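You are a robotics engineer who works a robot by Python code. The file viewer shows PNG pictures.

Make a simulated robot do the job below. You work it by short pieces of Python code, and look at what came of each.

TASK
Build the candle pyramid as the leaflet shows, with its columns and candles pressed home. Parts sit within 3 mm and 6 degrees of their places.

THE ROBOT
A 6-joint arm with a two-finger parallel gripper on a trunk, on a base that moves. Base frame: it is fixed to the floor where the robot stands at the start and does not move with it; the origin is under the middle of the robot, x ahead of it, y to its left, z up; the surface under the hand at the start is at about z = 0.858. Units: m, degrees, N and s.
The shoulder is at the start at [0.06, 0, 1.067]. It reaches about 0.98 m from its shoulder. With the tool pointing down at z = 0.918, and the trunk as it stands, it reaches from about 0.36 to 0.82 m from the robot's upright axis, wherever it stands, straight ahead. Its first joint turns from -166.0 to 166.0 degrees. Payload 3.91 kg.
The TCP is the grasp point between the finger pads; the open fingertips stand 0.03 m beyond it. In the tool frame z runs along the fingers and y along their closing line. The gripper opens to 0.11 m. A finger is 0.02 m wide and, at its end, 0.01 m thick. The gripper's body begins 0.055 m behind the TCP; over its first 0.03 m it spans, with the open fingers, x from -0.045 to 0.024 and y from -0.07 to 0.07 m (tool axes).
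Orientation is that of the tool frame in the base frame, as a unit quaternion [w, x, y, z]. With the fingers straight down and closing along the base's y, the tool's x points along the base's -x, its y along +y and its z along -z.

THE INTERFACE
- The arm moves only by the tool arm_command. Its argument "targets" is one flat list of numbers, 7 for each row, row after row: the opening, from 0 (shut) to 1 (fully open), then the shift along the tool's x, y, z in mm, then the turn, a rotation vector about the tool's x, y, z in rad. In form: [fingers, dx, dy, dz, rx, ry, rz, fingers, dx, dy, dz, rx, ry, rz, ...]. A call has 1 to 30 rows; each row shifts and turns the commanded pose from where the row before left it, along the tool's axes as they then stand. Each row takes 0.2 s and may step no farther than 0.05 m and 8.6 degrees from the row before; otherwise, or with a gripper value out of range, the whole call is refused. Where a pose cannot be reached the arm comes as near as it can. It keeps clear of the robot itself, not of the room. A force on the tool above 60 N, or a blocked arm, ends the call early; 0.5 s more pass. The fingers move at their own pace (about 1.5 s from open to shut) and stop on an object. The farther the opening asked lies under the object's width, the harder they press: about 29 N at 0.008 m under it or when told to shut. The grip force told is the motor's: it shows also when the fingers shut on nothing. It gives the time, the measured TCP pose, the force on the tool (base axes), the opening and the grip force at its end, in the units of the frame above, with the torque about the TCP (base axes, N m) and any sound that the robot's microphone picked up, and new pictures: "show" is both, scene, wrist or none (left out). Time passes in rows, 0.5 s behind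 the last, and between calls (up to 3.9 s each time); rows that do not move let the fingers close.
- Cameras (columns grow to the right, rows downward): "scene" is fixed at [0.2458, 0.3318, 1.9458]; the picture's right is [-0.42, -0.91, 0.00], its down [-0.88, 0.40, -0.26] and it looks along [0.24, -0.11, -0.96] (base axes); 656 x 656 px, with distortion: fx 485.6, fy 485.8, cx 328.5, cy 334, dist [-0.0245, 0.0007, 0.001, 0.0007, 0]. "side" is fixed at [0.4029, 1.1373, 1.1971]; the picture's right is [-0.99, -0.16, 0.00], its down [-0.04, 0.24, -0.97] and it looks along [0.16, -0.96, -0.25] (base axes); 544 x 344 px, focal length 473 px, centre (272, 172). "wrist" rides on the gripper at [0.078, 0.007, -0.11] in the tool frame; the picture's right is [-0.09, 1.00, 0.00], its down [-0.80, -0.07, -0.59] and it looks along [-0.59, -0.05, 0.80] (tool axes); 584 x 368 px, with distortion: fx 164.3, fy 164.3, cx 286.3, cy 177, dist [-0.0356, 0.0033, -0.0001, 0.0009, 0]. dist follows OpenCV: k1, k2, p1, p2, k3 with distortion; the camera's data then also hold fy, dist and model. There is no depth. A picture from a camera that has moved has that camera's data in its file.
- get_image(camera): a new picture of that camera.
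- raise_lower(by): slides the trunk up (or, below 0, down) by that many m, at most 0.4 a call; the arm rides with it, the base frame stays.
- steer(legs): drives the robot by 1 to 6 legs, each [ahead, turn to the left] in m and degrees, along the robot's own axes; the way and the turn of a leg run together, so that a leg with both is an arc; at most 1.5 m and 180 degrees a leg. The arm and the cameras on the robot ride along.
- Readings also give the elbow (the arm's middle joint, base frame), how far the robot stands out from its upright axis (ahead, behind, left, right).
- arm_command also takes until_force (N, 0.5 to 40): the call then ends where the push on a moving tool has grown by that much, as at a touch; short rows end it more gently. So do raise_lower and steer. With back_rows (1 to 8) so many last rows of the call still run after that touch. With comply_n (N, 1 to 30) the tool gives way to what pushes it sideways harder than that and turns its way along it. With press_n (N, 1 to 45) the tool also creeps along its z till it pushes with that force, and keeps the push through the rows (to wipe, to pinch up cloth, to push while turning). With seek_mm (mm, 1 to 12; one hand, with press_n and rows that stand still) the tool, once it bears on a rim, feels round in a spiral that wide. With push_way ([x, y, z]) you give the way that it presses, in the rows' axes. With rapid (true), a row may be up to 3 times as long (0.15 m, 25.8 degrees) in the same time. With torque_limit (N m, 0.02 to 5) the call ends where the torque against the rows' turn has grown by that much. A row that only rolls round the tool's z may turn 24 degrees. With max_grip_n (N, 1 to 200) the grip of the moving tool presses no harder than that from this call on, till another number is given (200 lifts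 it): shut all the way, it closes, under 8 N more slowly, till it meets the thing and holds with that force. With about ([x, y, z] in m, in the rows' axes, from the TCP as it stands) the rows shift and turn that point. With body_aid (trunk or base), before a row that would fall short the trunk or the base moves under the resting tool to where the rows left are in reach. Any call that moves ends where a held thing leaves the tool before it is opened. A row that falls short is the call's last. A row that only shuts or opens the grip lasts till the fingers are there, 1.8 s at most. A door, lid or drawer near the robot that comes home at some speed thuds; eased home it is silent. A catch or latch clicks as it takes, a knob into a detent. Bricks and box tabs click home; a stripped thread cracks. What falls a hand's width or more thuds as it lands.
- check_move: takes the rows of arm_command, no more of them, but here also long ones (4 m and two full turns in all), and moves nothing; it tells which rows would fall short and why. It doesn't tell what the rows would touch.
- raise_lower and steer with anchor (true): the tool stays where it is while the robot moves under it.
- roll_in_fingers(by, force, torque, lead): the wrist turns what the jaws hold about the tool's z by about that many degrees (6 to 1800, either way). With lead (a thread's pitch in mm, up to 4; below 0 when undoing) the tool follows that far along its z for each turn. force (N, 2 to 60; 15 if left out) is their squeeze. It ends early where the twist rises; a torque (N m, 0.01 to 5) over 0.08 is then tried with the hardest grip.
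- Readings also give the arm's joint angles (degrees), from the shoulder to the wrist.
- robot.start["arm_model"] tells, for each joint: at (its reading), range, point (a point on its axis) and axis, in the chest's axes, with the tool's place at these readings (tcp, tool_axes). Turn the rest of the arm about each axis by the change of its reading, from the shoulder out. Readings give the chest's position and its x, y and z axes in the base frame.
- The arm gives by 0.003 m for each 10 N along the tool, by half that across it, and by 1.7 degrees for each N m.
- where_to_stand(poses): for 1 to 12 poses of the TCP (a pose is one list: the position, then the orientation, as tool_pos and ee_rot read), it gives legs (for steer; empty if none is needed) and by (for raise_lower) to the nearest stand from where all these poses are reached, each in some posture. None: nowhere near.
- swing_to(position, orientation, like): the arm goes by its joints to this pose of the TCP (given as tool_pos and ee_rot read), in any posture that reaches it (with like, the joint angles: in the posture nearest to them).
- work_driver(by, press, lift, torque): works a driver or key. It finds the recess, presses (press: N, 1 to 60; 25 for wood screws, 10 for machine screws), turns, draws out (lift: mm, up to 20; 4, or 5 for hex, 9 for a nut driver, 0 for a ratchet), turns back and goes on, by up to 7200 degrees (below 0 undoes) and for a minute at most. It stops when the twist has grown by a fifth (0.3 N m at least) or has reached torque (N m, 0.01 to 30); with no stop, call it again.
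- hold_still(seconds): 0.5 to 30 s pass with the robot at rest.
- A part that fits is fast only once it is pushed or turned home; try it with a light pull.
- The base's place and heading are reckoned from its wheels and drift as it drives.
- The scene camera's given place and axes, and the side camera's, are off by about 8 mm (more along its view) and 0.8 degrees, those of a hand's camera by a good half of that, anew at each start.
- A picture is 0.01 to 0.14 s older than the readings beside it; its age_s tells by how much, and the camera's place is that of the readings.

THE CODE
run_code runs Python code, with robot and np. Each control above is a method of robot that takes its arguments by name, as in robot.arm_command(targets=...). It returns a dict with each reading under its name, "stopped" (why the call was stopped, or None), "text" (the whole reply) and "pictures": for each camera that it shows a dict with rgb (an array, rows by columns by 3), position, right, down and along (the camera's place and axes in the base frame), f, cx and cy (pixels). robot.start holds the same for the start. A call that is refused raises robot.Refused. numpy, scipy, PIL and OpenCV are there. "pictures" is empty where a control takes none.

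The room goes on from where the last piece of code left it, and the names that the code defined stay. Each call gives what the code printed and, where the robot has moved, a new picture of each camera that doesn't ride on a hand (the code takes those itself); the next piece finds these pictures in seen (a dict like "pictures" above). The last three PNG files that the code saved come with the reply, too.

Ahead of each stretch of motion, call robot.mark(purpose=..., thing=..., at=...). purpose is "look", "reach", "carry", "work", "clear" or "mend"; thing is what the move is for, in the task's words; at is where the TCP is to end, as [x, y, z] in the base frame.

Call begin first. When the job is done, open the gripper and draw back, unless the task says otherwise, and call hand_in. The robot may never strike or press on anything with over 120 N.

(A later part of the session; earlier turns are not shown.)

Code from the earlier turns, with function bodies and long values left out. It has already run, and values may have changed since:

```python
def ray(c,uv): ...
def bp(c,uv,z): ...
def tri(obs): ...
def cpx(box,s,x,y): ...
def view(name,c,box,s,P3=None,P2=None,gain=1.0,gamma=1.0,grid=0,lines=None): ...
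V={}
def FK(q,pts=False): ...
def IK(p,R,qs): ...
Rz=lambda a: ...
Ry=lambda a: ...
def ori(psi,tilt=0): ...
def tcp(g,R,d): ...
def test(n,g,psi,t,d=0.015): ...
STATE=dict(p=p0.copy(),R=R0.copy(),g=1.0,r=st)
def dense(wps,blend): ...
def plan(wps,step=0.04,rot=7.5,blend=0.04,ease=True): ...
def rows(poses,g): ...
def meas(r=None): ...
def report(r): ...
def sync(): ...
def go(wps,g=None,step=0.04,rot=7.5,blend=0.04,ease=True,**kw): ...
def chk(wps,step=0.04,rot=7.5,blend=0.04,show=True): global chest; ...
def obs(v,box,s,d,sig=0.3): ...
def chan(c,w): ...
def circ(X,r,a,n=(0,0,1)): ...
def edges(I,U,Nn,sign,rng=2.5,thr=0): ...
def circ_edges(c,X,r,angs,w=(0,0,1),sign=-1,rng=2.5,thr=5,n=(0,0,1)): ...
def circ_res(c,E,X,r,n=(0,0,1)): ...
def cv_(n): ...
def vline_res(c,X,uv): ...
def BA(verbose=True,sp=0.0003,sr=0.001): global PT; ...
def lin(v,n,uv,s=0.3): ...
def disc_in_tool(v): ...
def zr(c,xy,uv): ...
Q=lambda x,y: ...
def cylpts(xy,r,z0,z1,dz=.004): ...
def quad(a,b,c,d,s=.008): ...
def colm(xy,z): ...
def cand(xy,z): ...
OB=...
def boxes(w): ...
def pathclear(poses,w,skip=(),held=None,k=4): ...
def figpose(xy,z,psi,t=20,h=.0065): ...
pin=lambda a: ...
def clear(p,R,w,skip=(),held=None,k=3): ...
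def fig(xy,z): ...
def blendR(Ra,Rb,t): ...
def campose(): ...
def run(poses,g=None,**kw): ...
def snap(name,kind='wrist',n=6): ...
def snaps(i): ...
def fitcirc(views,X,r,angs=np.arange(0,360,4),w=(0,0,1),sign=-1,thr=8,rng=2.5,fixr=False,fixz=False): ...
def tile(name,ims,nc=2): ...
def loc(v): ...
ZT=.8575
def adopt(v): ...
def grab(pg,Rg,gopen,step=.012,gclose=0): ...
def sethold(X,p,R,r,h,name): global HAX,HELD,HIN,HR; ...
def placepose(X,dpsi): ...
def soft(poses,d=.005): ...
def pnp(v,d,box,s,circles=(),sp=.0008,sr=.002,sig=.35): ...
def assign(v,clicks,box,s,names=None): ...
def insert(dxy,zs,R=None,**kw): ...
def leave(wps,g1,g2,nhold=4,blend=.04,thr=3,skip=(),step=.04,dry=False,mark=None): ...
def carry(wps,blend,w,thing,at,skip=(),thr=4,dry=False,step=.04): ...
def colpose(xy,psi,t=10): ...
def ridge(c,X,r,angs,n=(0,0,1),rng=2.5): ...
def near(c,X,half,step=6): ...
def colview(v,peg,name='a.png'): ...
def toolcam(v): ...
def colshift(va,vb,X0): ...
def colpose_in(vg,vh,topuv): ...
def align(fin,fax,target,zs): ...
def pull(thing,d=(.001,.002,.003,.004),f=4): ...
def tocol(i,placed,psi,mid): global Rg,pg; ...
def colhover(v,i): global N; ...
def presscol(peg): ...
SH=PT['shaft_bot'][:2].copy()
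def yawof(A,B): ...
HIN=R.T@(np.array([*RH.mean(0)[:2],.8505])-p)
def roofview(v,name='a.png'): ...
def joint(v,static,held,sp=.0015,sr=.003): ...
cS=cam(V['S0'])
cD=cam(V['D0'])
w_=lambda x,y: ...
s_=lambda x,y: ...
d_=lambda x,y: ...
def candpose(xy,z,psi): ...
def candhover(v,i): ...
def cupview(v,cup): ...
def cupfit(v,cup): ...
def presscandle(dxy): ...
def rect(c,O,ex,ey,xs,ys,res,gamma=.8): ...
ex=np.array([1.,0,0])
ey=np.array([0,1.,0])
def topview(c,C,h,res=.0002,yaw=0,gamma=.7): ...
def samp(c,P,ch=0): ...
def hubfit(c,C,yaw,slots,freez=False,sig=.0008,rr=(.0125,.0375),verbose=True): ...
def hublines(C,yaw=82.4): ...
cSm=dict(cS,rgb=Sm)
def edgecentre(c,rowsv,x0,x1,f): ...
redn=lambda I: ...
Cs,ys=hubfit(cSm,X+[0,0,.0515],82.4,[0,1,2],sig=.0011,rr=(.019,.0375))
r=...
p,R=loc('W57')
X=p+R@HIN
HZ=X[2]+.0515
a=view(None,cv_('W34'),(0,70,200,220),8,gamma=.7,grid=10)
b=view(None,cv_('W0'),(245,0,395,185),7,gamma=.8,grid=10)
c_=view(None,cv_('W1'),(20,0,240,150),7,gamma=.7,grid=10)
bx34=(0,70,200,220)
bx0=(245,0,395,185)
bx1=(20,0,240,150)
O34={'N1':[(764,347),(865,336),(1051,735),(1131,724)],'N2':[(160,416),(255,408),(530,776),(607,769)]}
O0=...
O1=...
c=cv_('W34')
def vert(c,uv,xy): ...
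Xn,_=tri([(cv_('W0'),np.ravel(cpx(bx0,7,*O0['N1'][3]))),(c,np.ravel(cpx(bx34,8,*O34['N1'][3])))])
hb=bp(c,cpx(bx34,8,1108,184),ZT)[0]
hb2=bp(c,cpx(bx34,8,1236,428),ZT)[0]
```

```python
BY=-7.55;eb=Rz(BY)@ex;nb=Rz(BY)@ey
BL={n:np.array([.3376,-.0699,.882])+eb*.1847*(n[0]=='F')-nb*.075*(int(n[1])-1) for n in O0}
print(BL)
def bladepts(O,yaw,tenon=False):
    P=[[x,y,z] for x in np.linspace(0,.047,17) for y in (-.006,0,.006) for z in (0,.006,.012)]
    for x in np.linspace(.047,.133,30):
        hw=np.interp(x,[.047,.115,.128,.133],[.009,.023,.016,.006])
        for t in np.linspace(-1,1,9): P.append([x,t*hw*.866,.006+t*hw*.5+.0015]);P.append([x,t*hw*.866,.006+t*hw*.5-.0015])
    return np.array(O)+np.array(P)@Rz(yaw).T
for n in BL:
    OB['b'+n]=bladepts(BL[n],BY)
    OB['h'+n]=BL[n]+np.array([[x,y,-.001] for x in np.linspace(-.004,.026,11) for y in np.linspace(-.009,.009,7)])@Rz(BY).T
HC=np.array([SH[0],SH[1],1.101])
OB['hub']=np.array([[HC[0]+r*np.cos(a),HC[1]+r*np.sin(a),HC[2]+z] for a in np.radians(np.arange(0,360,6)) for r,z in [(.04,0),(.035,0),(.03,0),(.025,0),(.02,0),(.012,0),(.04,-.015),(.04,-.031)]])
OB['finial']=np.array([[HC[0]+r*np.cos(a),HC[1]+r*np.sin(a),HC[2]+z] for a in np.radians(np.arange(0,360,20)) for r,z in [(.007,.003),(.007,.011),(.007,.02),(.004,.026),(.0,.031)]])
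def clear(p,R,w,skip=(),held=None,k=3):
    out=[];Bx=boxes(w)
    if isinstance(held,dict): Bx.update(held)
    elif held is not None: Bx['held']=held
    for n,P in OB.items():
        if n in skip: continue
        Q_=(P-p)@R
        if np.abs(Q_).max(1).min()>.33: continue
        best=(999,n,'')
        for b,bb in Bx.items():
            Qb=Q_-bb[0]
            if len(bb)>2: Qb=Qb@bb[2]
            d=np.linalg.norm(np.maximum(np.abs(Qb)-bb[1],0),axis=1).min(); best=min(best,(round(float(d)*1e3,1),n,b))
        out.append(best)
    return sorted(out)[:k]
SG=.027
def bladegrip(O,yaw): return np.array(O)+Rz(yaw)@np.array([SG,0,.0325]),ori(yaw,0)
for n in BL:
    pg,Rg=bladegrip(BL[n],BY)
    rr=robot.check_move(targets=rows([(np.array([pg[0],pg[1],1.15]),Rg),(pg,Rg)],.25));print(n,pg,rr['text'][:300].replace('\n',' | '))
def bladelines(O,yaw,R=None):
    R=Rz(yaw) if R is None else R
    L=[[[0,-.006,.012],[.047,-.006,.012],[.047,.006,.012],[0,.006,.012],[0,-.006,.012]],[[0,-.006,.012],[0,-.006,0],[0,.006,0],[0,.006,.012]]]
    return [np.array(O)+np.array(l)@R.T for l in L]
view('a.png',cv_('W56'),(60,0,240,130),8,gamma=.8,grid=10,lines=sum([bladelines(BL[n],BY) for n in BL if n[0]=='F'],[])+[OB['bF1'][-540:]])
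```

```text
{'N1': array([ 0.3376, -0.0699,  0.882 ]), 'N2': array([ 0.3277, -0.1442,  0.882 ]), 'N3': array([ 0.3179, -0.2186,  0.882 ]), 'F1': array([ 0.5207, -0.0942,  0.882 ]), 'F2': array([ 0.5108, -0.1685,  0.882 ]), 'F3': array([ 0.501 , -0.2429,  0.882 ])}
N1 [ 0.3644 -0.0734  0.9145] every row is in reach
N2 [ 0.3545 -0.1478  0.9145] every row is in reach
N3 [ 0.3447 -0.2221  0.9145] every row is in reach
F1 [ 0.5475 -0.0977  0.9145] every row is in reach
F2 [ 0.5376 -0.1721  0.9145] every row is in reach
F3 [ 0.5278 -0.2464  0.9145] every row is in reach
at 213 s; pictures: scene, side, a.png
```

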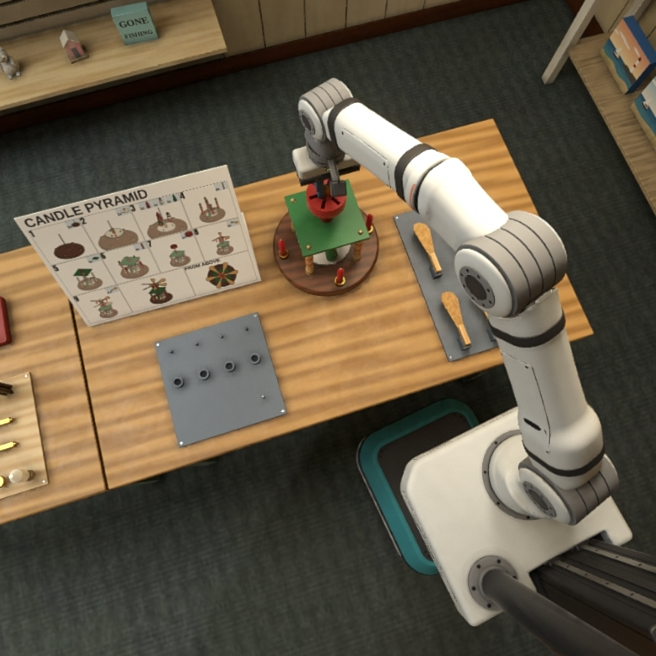

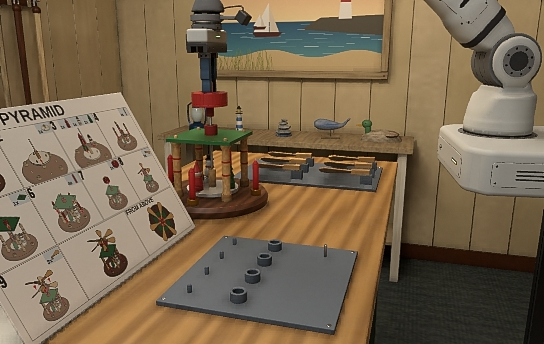

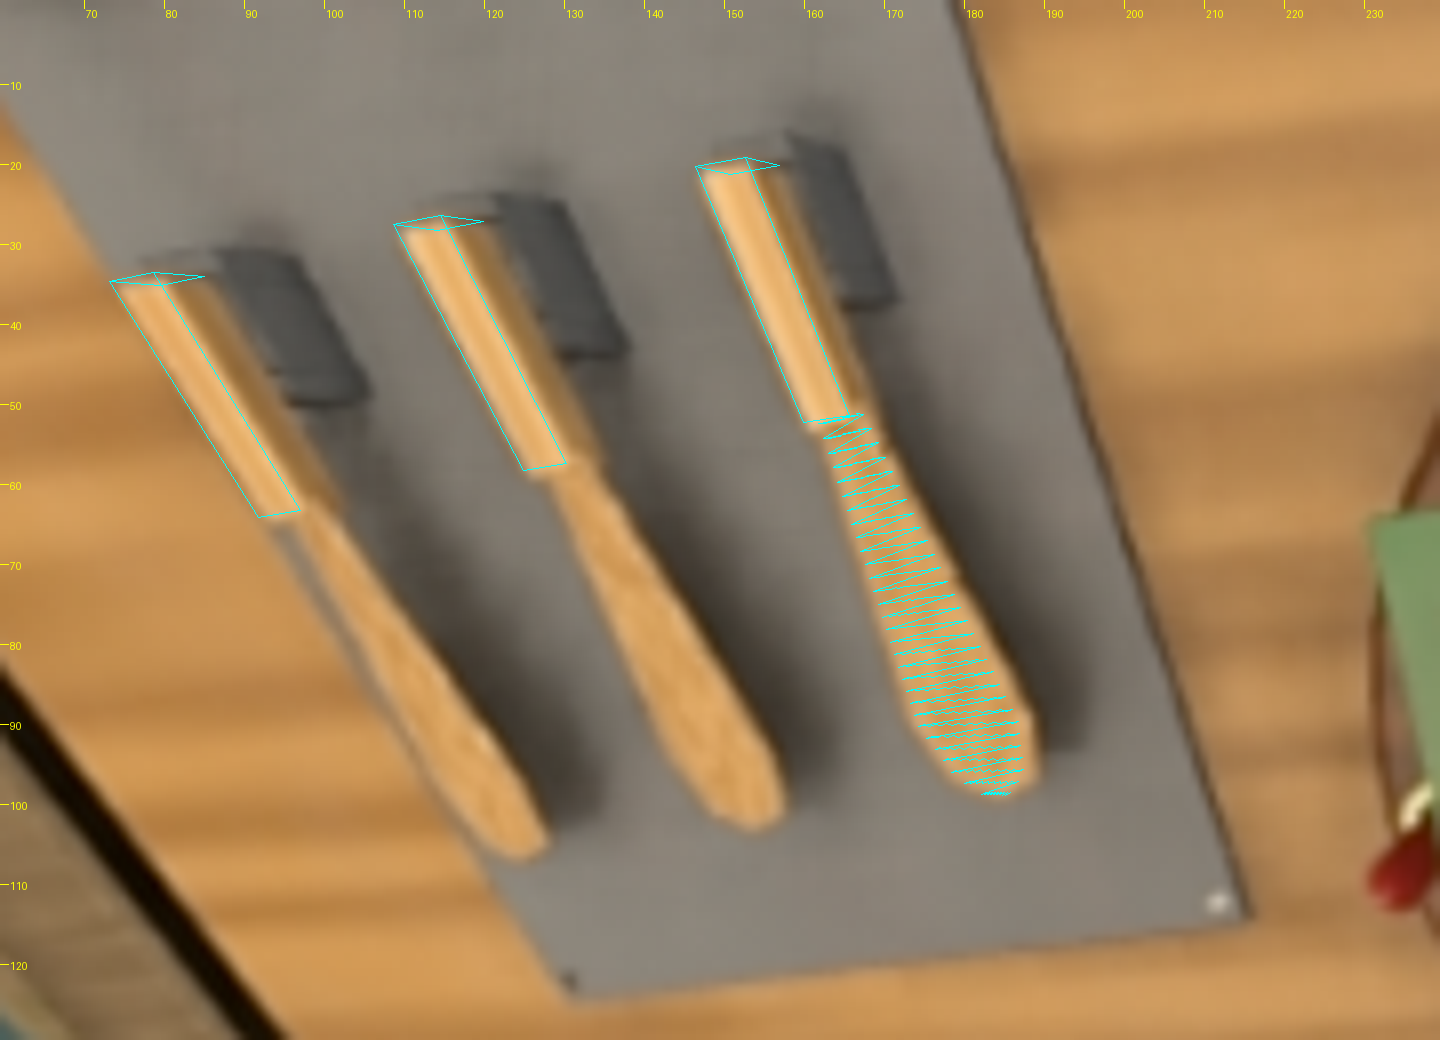

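```python
p0,R0=STATE['p'].copy(),STATE['R'].copy()
pg,Rg=bladegrip(BL['F1'],BY)
wps=[(p0+[0,0,.055],R0),(np.array([.62,0.0,1.16]),Rg),(pg+[.003,.004,.10],Rg),(pg+[0,0,.045],Rg),(pg+[0,0,.018],Rg)]
robot.mark(purpose='clear',thing='hub',at=[float(x) for x in p0+[0,0,.055]])
poses,G=leave(wps,.26,.26,blend=.022,skip=['hub','shaft'],mark=dict(purpose='reach',thing='blade',at=[float(x) for x in pg]))
snaps(58)
a=view(None,cv_('W58'),(250,85,330,185),10,grid=10,gamma=.8,lines=bladelines(BL['F1'],BY))
b=view(None,dict(cD,rgb=V['D58']['rgb']),(180,70,245,145),10,[HC+[0,0,.031]],gamma=.7,grid=10,lines=[circ(HC,.04,np.arange(0,361,5))])
c_=view(None,dict(cS,rgb=V['S58']['rgb']),(300,175,355,230),10,gamma=.8,lines=hublines(HC,82.4))
tile('a.png',[a,b,c_],3)
hubfit(dict(cS,rgb=V['S58']['rgb']),HC,82.4,[0,1,2,3,5],sig=.0011)
```

```text
14 [(7.3, 'finial', 'tip+', 0), (11.9, 'bF1', 'tip+', 13), (22.1, 'hF1', 'tip+', 13), (44.8, 'bF2', 'tip-', 13), (46.9, 'hF2', 'tip-', 13)]
ik 0.0 [-10.  27.  68.  -0.  28.  -4.] [ 11.  42. 111.  -0.  73.  18.] max step [3. 4. 8. 0. 5. 3.]
t 216.8 stop None pos [ 0.5496 -0.0988  0.9319] err mm [ 2.1 -1.1 -0.6] rot [-0.13 -0.22 -0.13] F [0.3, -0.5, 0.7] T [0.01, 0.0, 0.0] w 0.0291 0.1 q [11.4, 41.6, 0.0, 110.8, 0.1, 27.5, -3.8]
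   >> joints allow a turn about the tool's z of: [170.0, -170.0]
   est [ 0.5484 -0.0982  0.9322]
hub [0.7047 0.1137 1.101 ] yaw 82.55 rms 0.073
at 217 s; pictures: scene, side
```

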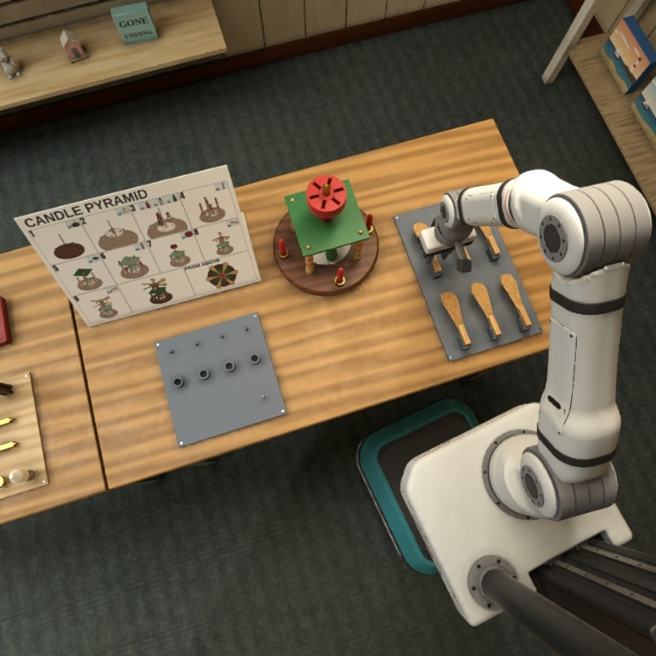

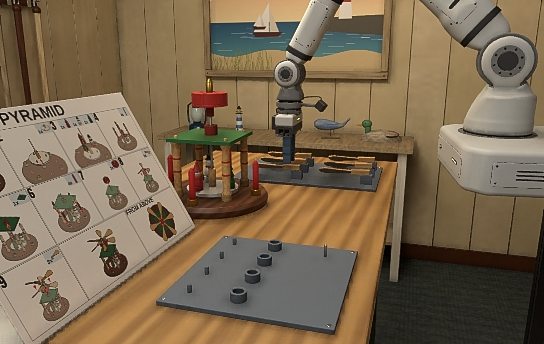

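```python
tile('a2.png',[a,b,c_],3)
```

```text
at 217 s; pictures: none, as the robot has not moved
```

```python
a.save('a.png');tile('b.png',[b,c_],2)
```

```text
at 217 s; pictures: a.png, b.png
```

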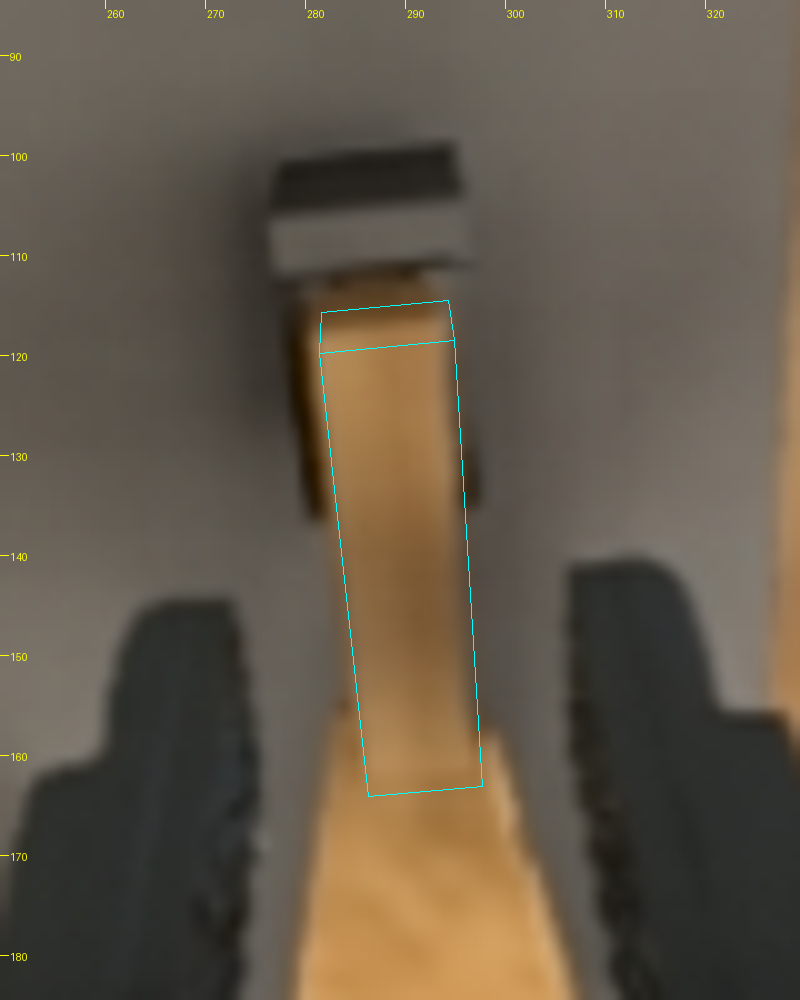

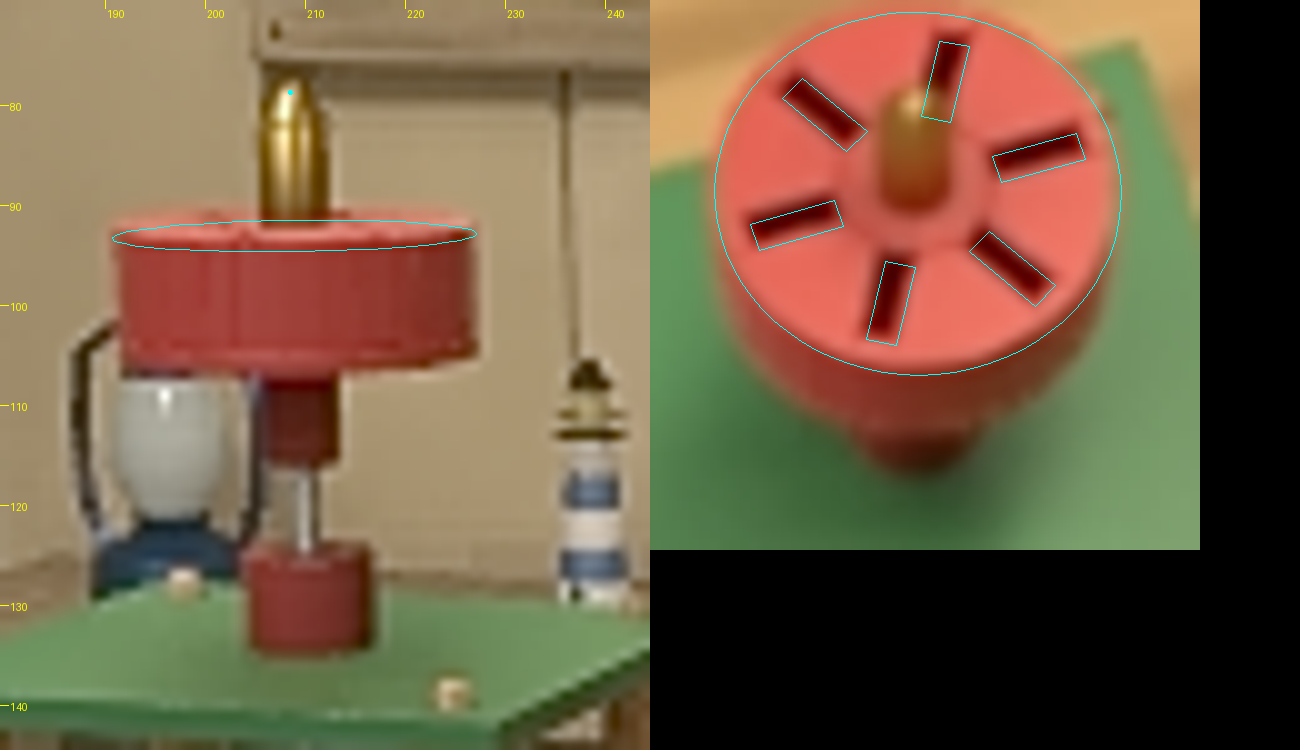

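```python
HC[2]=1.1035
OB['hub'][:,2]+=.0025;OB['finial'][:,2]+=.0025
def peak(x,g,k=6):
    i=int(np.argmax(g));s=slice(max(i-k,0),i+k+1);w_=np.maximum(g[s]-.5*g[i],0);return (x[s]*w_).sum()/w_.sum()
def stemfit(c,O,R,xs=(.003,.014),rng=.0035):
    O=np.array(O,float)
    for it in range(2):
        x=np.arange(-rng,rng,.0001)
        I=np.mean([samp(c,O+np.c_[x,np.full_like(x,y),np.full_like(x,.012)]@R.T) for y in np.linspace(-.003,.003,7)],0)
        dx=peak(x,np.gradient(I),10);O=O+R@[dx,0,0]
        y=np.arange(-.0095,.0095,.0001)
        I=np.mean([samp(c,O+np.c_[np.full_like(y,xx),y,np.full_like(y,.012)]@R.T) for xx in np.linspace(*xs,9)],0)
        g=np.gradient(I);a_,b_=peak(y,g,10),peak(y,-g,10);O=O+R@[0,(a_+b_)/2,0]
    print('stem',np.round(O,4),'width %.1f'%((b_-a_)*1e3));return O
O=stemfit(cv_('W58'),BL['F1'],Rz(BY));print(O-BL['F1'])
adopt('W58')
pg,Rg=bladegrip(O,BY)
r=grab(pg,Rg,.26)
snaps(59)
O2=stemfit(cv_('W59'),O,Rz(BY));p,R=loc('W59');print('in hand',R.T@(O2-p))
view('a.png',cv_('W59'),(250,85,330,195),9,grid=10,gamma=.8,lines=bladelines(O2,BY))
```

```text
stem [ 0.5187 -0.0946  0.882 ] width 12.0
[-0.002  -0.0005  0.    ]
t 218.4 stop None pos [ 0.5446 -0.0967  0.9147] err mm [-0.8  1.5  0.2] rot [-0.12 -0.11 -0.13] F [-0.6, -0.6, -0.5] T [-0.02, 0.0, -0.01] w 0.011 29.0 q [11.4, 43.3, 0.0, 111.3, 0.1, 25.2, -3.8]
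   >> joints allow a turn about the tool's z of: [170.0, -170.0]
   est [ 0.5455 -0.0977  0.9144]
stem [ 0.5196 -0.0944  0.882 ] width 11.9
in hand [ 0.0261 -0.0002  0.0324]
at 218 s; pictures: scene, side, a.png
```

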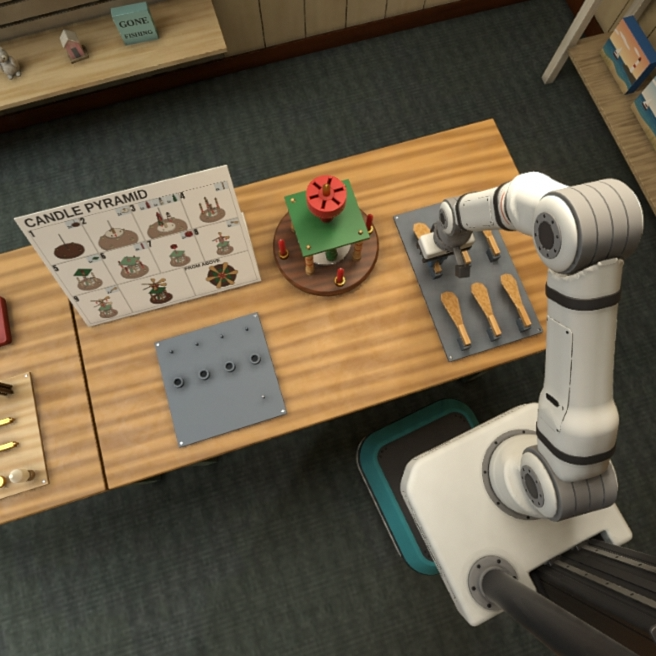

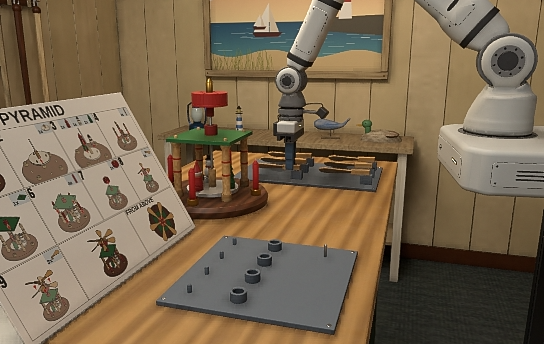

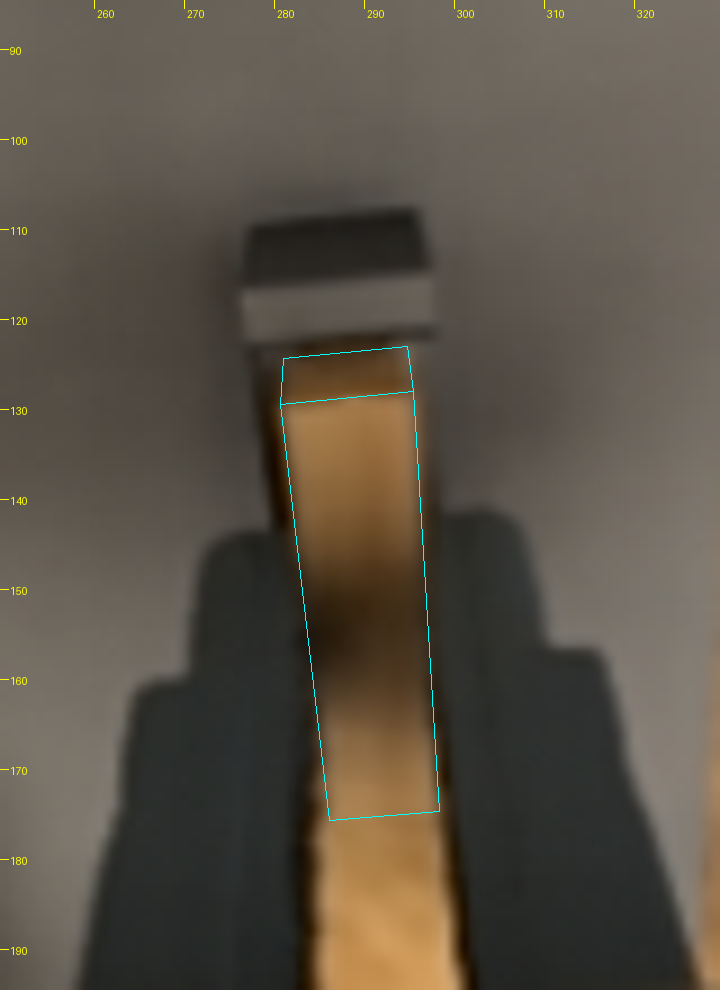

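```python
TEN=.023;R0B=.016
def holdblade(O,p,R,name):
    global HIN,HELD,HR,RB
    HIN=R.T@(np.array(O)-p);HIN[1]=0;RB=np.diag([-1.,1,-1]);HR=R.copy()
    b=lambda c,h:(HIN+RB@np.array(c),np.array(h),RB)
    HELD={'stem':b([.0235,0,.006],[.0235,.006,.006]),'tenon':b([.009,0,-TEN/2],[.009,.003,TEN/2]),'pad1':b([.066,0,.006],[.02,.015,.010]),'pad2':b([.11,0,.006],[.024,.022,.0145])}
    OB.pop('b'+name,None)
def slotpose(th,h,C=None):
    C=HC if C is None else C
    R=ori(th,0);O=np.array(C)+Rz(th)@[R0B,0,0]+[0,0,h];return O-R@HIN,R
def tenlines(O,R):
    L=[[[.001,-.0025,0],[.001,-.0025,-TEN],[.001,.0025,-TEN],[.001,.0025,0]],[[.001,0,0],[.001,0,-TEN],[.017,0,-TEN],[.017,0,0]]]
    return [np.array(O)+np.array(l)@R.T for l in L]
def slotview(i,C,yaw,name='a.png'):
    v='W%d'%i;p,R=loc(v);O=p+R@HIN;Rb=R@RB
    a=view(None,cv_(v),(240,60,340,180),8,grid=10,gamma=.7,lines=hublines(C,yaw)+bladelines(O,0,Rb)+tenlines(O,Rb)[:1])
    a0=view(None,cv_(v),(240,60,340,180),8,grid=10,gamma=.7)
    tile(name,[a,a0],2)
    cd=dict(cD,rgb=V['D%d'%i]['rgb'])
    b=view(None,cd,(165,55,255,115),10,gamma=.7,grid=10,lines=[circ(C,.04,np.arange(0,361,5))]+bladelines(O,0,Rb)+tenlines(O,Rb)[1:])
    b0=view(None,cd,(165,55,255,115),10,gamma=.7,grid=10)
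    tile('b.png',[b,b0],2)
p,R=loc('W59');holdblade(O2,p,R,'F1')
th=22.45
pp,Rp=slotpose(th,TEN+.009)
wps=[(p+[0,0,.12],R),(np.array([.64,-.03,1.19]),ori(5,0)),(np.array([pp[0]-.005,pp[1]-.04,1.21]),ori(20,0)),(pp+[0,0,.035],Rp),(pp,Rp)]
ok=carry(wps,.035,.011,'blade',pp-[0,0,TEN+.009],skip=['hF1'])
if ok:
    snaps(60);slotview(60,HC,82.5)
```

```text
16 [(9.0, 'finial', 'tenon', 15), (9.0, 'hub', 'tenon', 15), (32.9, 'bF2', 'pad2', 0), (40.6, 'shaft', 'tenon', 15), (50.5, 'hF2', 'tip-', 0), (50.6, 'bN1', 'stem', 0)]
ik 0.0 [-11.  28.  50.  -0.  26. -12.] [ 11.  48. 112.  -0.  83.  -4.] max step [3. 5. 9. 0. 6. 1.]
t 222.3 stop None pos [0.7437 0.1302 1.1682] err mm [2.  0.6 0.3] rot [-0.09 -0.13 -0.08] F [0.5, -0.2, 1.3] T [0.02, 0.04, -0.01] w 0.011 28.7 q [-10.9, 48.6, 0.0, 52.9, -0.1, 78.5, -11.5]
   >> joints allow a turn about the tool's z of: [180.0, -160.0]
   est [0.7426 0.1301 1.1674]
at 222 s; pictures: scene, side, a.png, b.png
```

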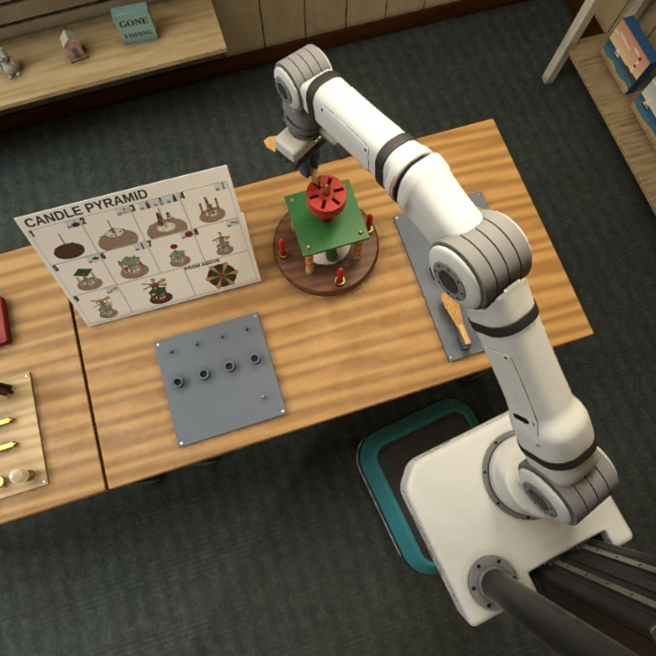

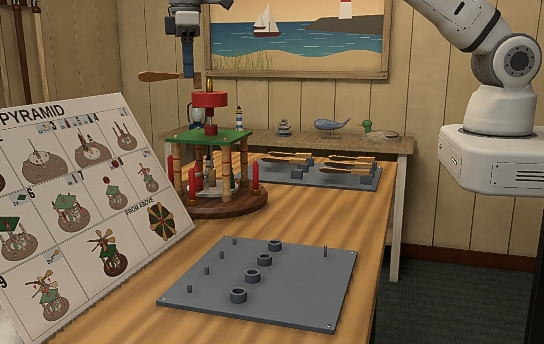

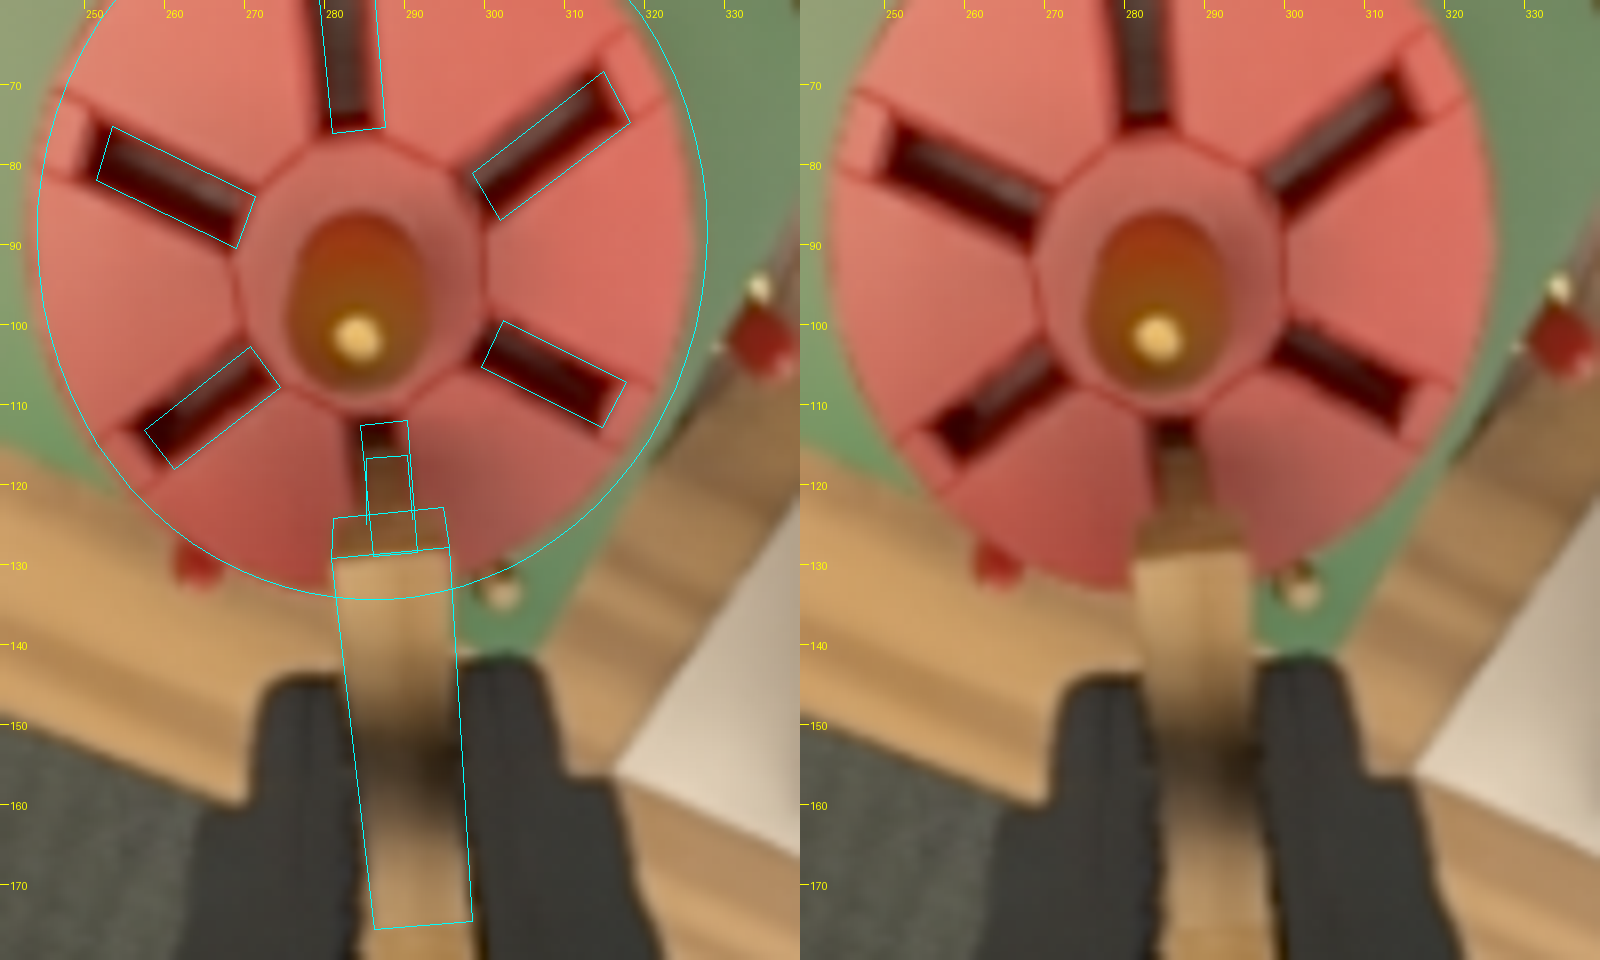

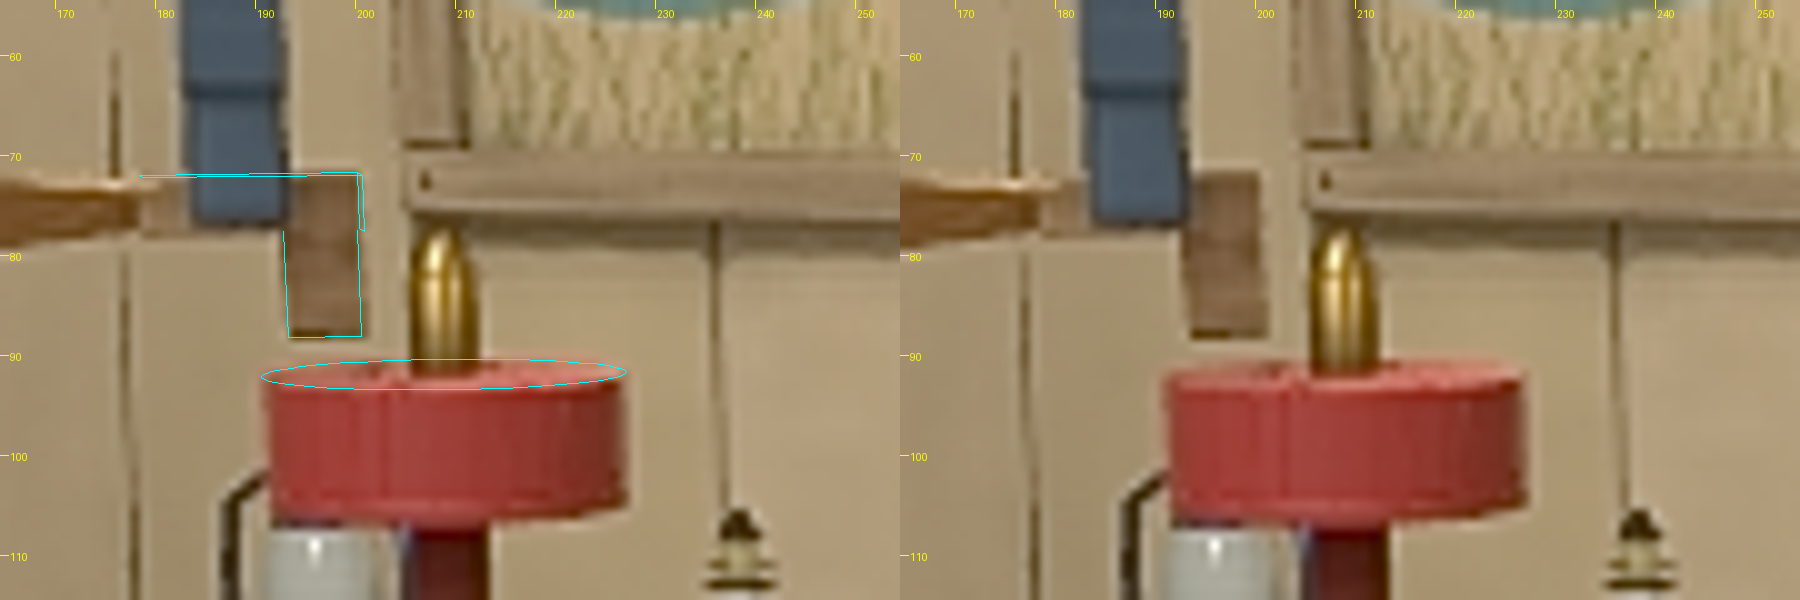

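```python
def rimfit(c,C,angs,r=.040,rng=.003):
    C=np.array(C,float)
    for it in range(2):
        A=[];b=[]
        for a in np.radians(angs):
            e=np.array([np.cos(a),np.sin(a),0]);x=np.arange(-rng,rng,.0001);P=C+(r+x)[:,None]*e
            I=samp(c,P,0)-samp(c,P,1);g=-np.gradient(I)
            if g.max()<.8: continue
            A.append([e[0],e[1],1]);b.append(peak(x,g,10))
        A=np.array(A);b=np.array(b);w_=np.ones(len(b))
        for _ in range(5):
            s=np.linalg.lstsq(A*w_[:,None],b*w_,rcond=None)[0];e_=b-A@s;w_=1/np.maximum(1,np.abs(e_)/.0002)
        C[:2]+=s[:2];r+=s[2]
    print('rim',np.round(C,4),'r %.4f'%r,len(b),'rms %.2f'%(np.median(np.abs(e_))*1e3));return C,r
c=cv_('W60')
Ca,ya=hubfit(c,HC,82.5,[0,1,2,3,4],sig=.001)
Cb,yb=hubfit(c,HC,82.5,[0,1,2,3,4],sig=.001,freez=True)
Cr,rr_=rimfit(c,HC,th+np.arange(40,321,4))
p,R=loc('W60');O=stemfit(c,p+R@HIN,R@RB);print('pred',p+R@HIN)
for C_ in (Ca,Cr): print(np.round(Rz(-th)@(C_+Rz(th)@[.0165,0,0]-O)*1e3,1))
view('a.png',c,(230,35,340,145),10,grid=10,gamma=.7,lines=hublines(Cr,ya)+bladelines(O,0,R@RB))
```

```text
hub [0.703  0.1121 1.1035] yaw 82.29 rms 0.116
hub [0.7024 0.1119 1.1066] yaw 82.27 rms 0.109
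rim [0.7029 0.1121 1.1035] r 0.0398 70 rms 0.04
stem [0.7186 0.1202 1.1351] width 11.7
pred [0.7185 0.1202 1.1351]
[ -1.1  -1.5 -31.6]
[ -1.1  -1.5 -31.6]
at 222 s; pictures: a.png
```

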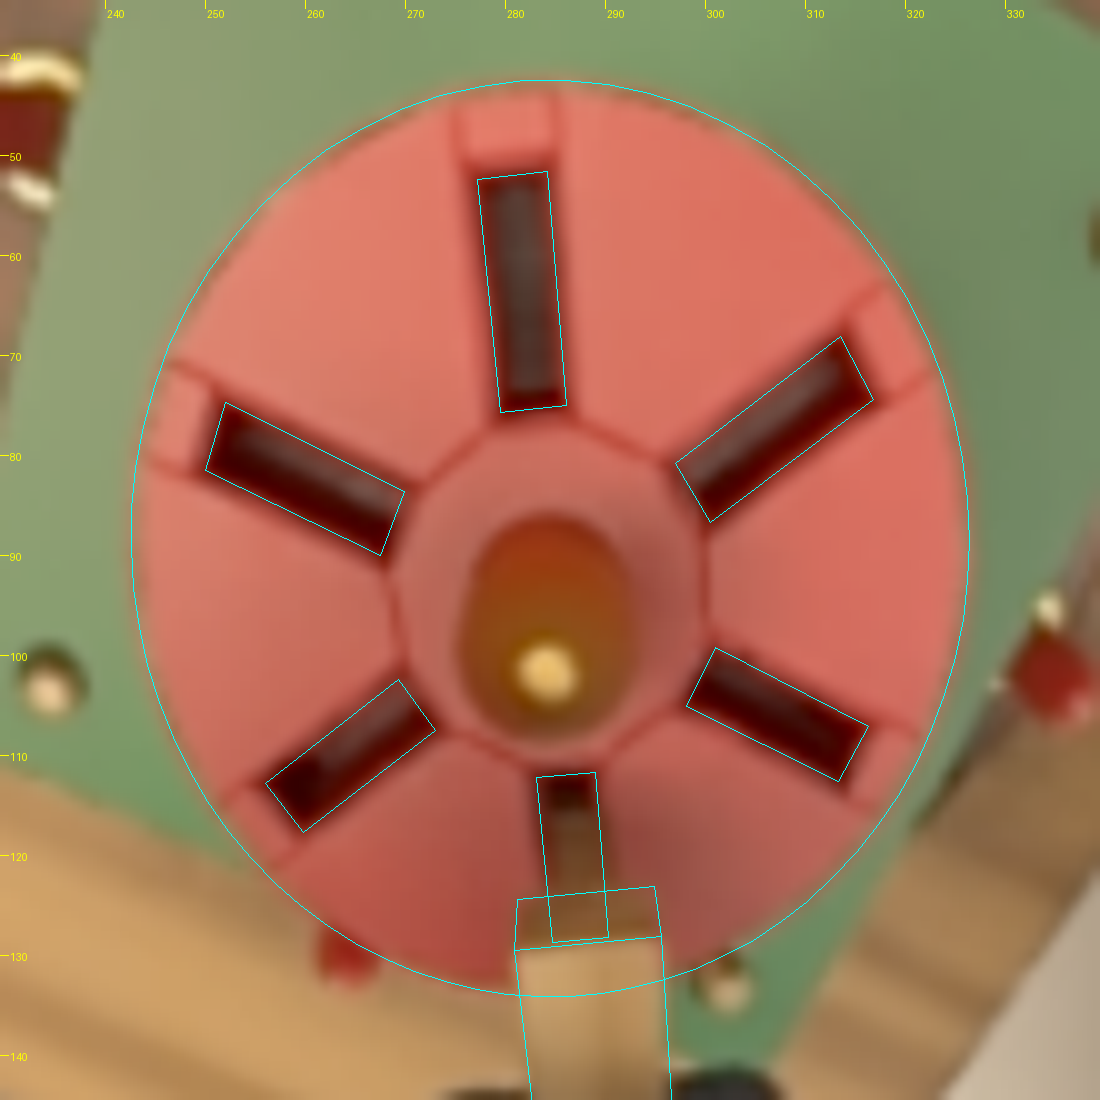

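```python
R0B=.0165
def seatblade(i,C,th,O):
    adopt('W%d'%i);d=C+Rz(th)@[R0B,0,0]-O;p=STATE['p'];print('shift',np.round(d*1e3,1))
    robot.mark(purpose='carry',thing='blade',at=[float(x) for x in p+d])
    h=-d[2];zs=[.002,.005,.008,.011]+list(np.linspace(.015,h+.006,7))
    r=insert(d[:2],zs,until_force=5,comply_n=2)
    print('stem bottom over hub face %.1f mm'%((STATE['p'][2]-HIN[2]-C[2])*1e3));return r
r=seatblade(60,Cr,22.3,O)
snaps(61);p,R=loc('W61')
Cr2,_=rimfit(cv_('W61'),HC,th+np.arange(50,311,4))
slotview(61,Cr2,82.3)
```

```text
shift [ -0.5  -1.9 -31.6]
t 225.1 stop stopped in row 11: the force on the tool changed by as much as was asked; the commanded pose now lies on the row's line, as far along as the tool got pos [0.7422 0.1297 1.1344] err mm [0.  1.4 4.5] rot [-0.05 -0.12 -0.07] F [-0.1, -0.3, 1.1] T [-0.04, 0.01, 0.01] w 0.011 28.9 q [-10.8, 49.5, 0.0, 56.2, -0.2, 74.3, -11.6]
   >> joints allow a turn about the tool's z of: [180.0, -160.0] | stopped in row 11: the force on the tool changed by as much as was asked; the commanded pose now lies on the row's line, as far along as the tool got
   est [0.7434 0.1299 1.135 ]
   went down 32.4 mm, xy [ 0.8 -0.2]
stem bottom over hub face -0.9 mm
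rim [0.7042 0.1136 1.1035] r 0.0396 66 rms 0.09
at 225 s; pictures: scene, side, a.png, b.png
```

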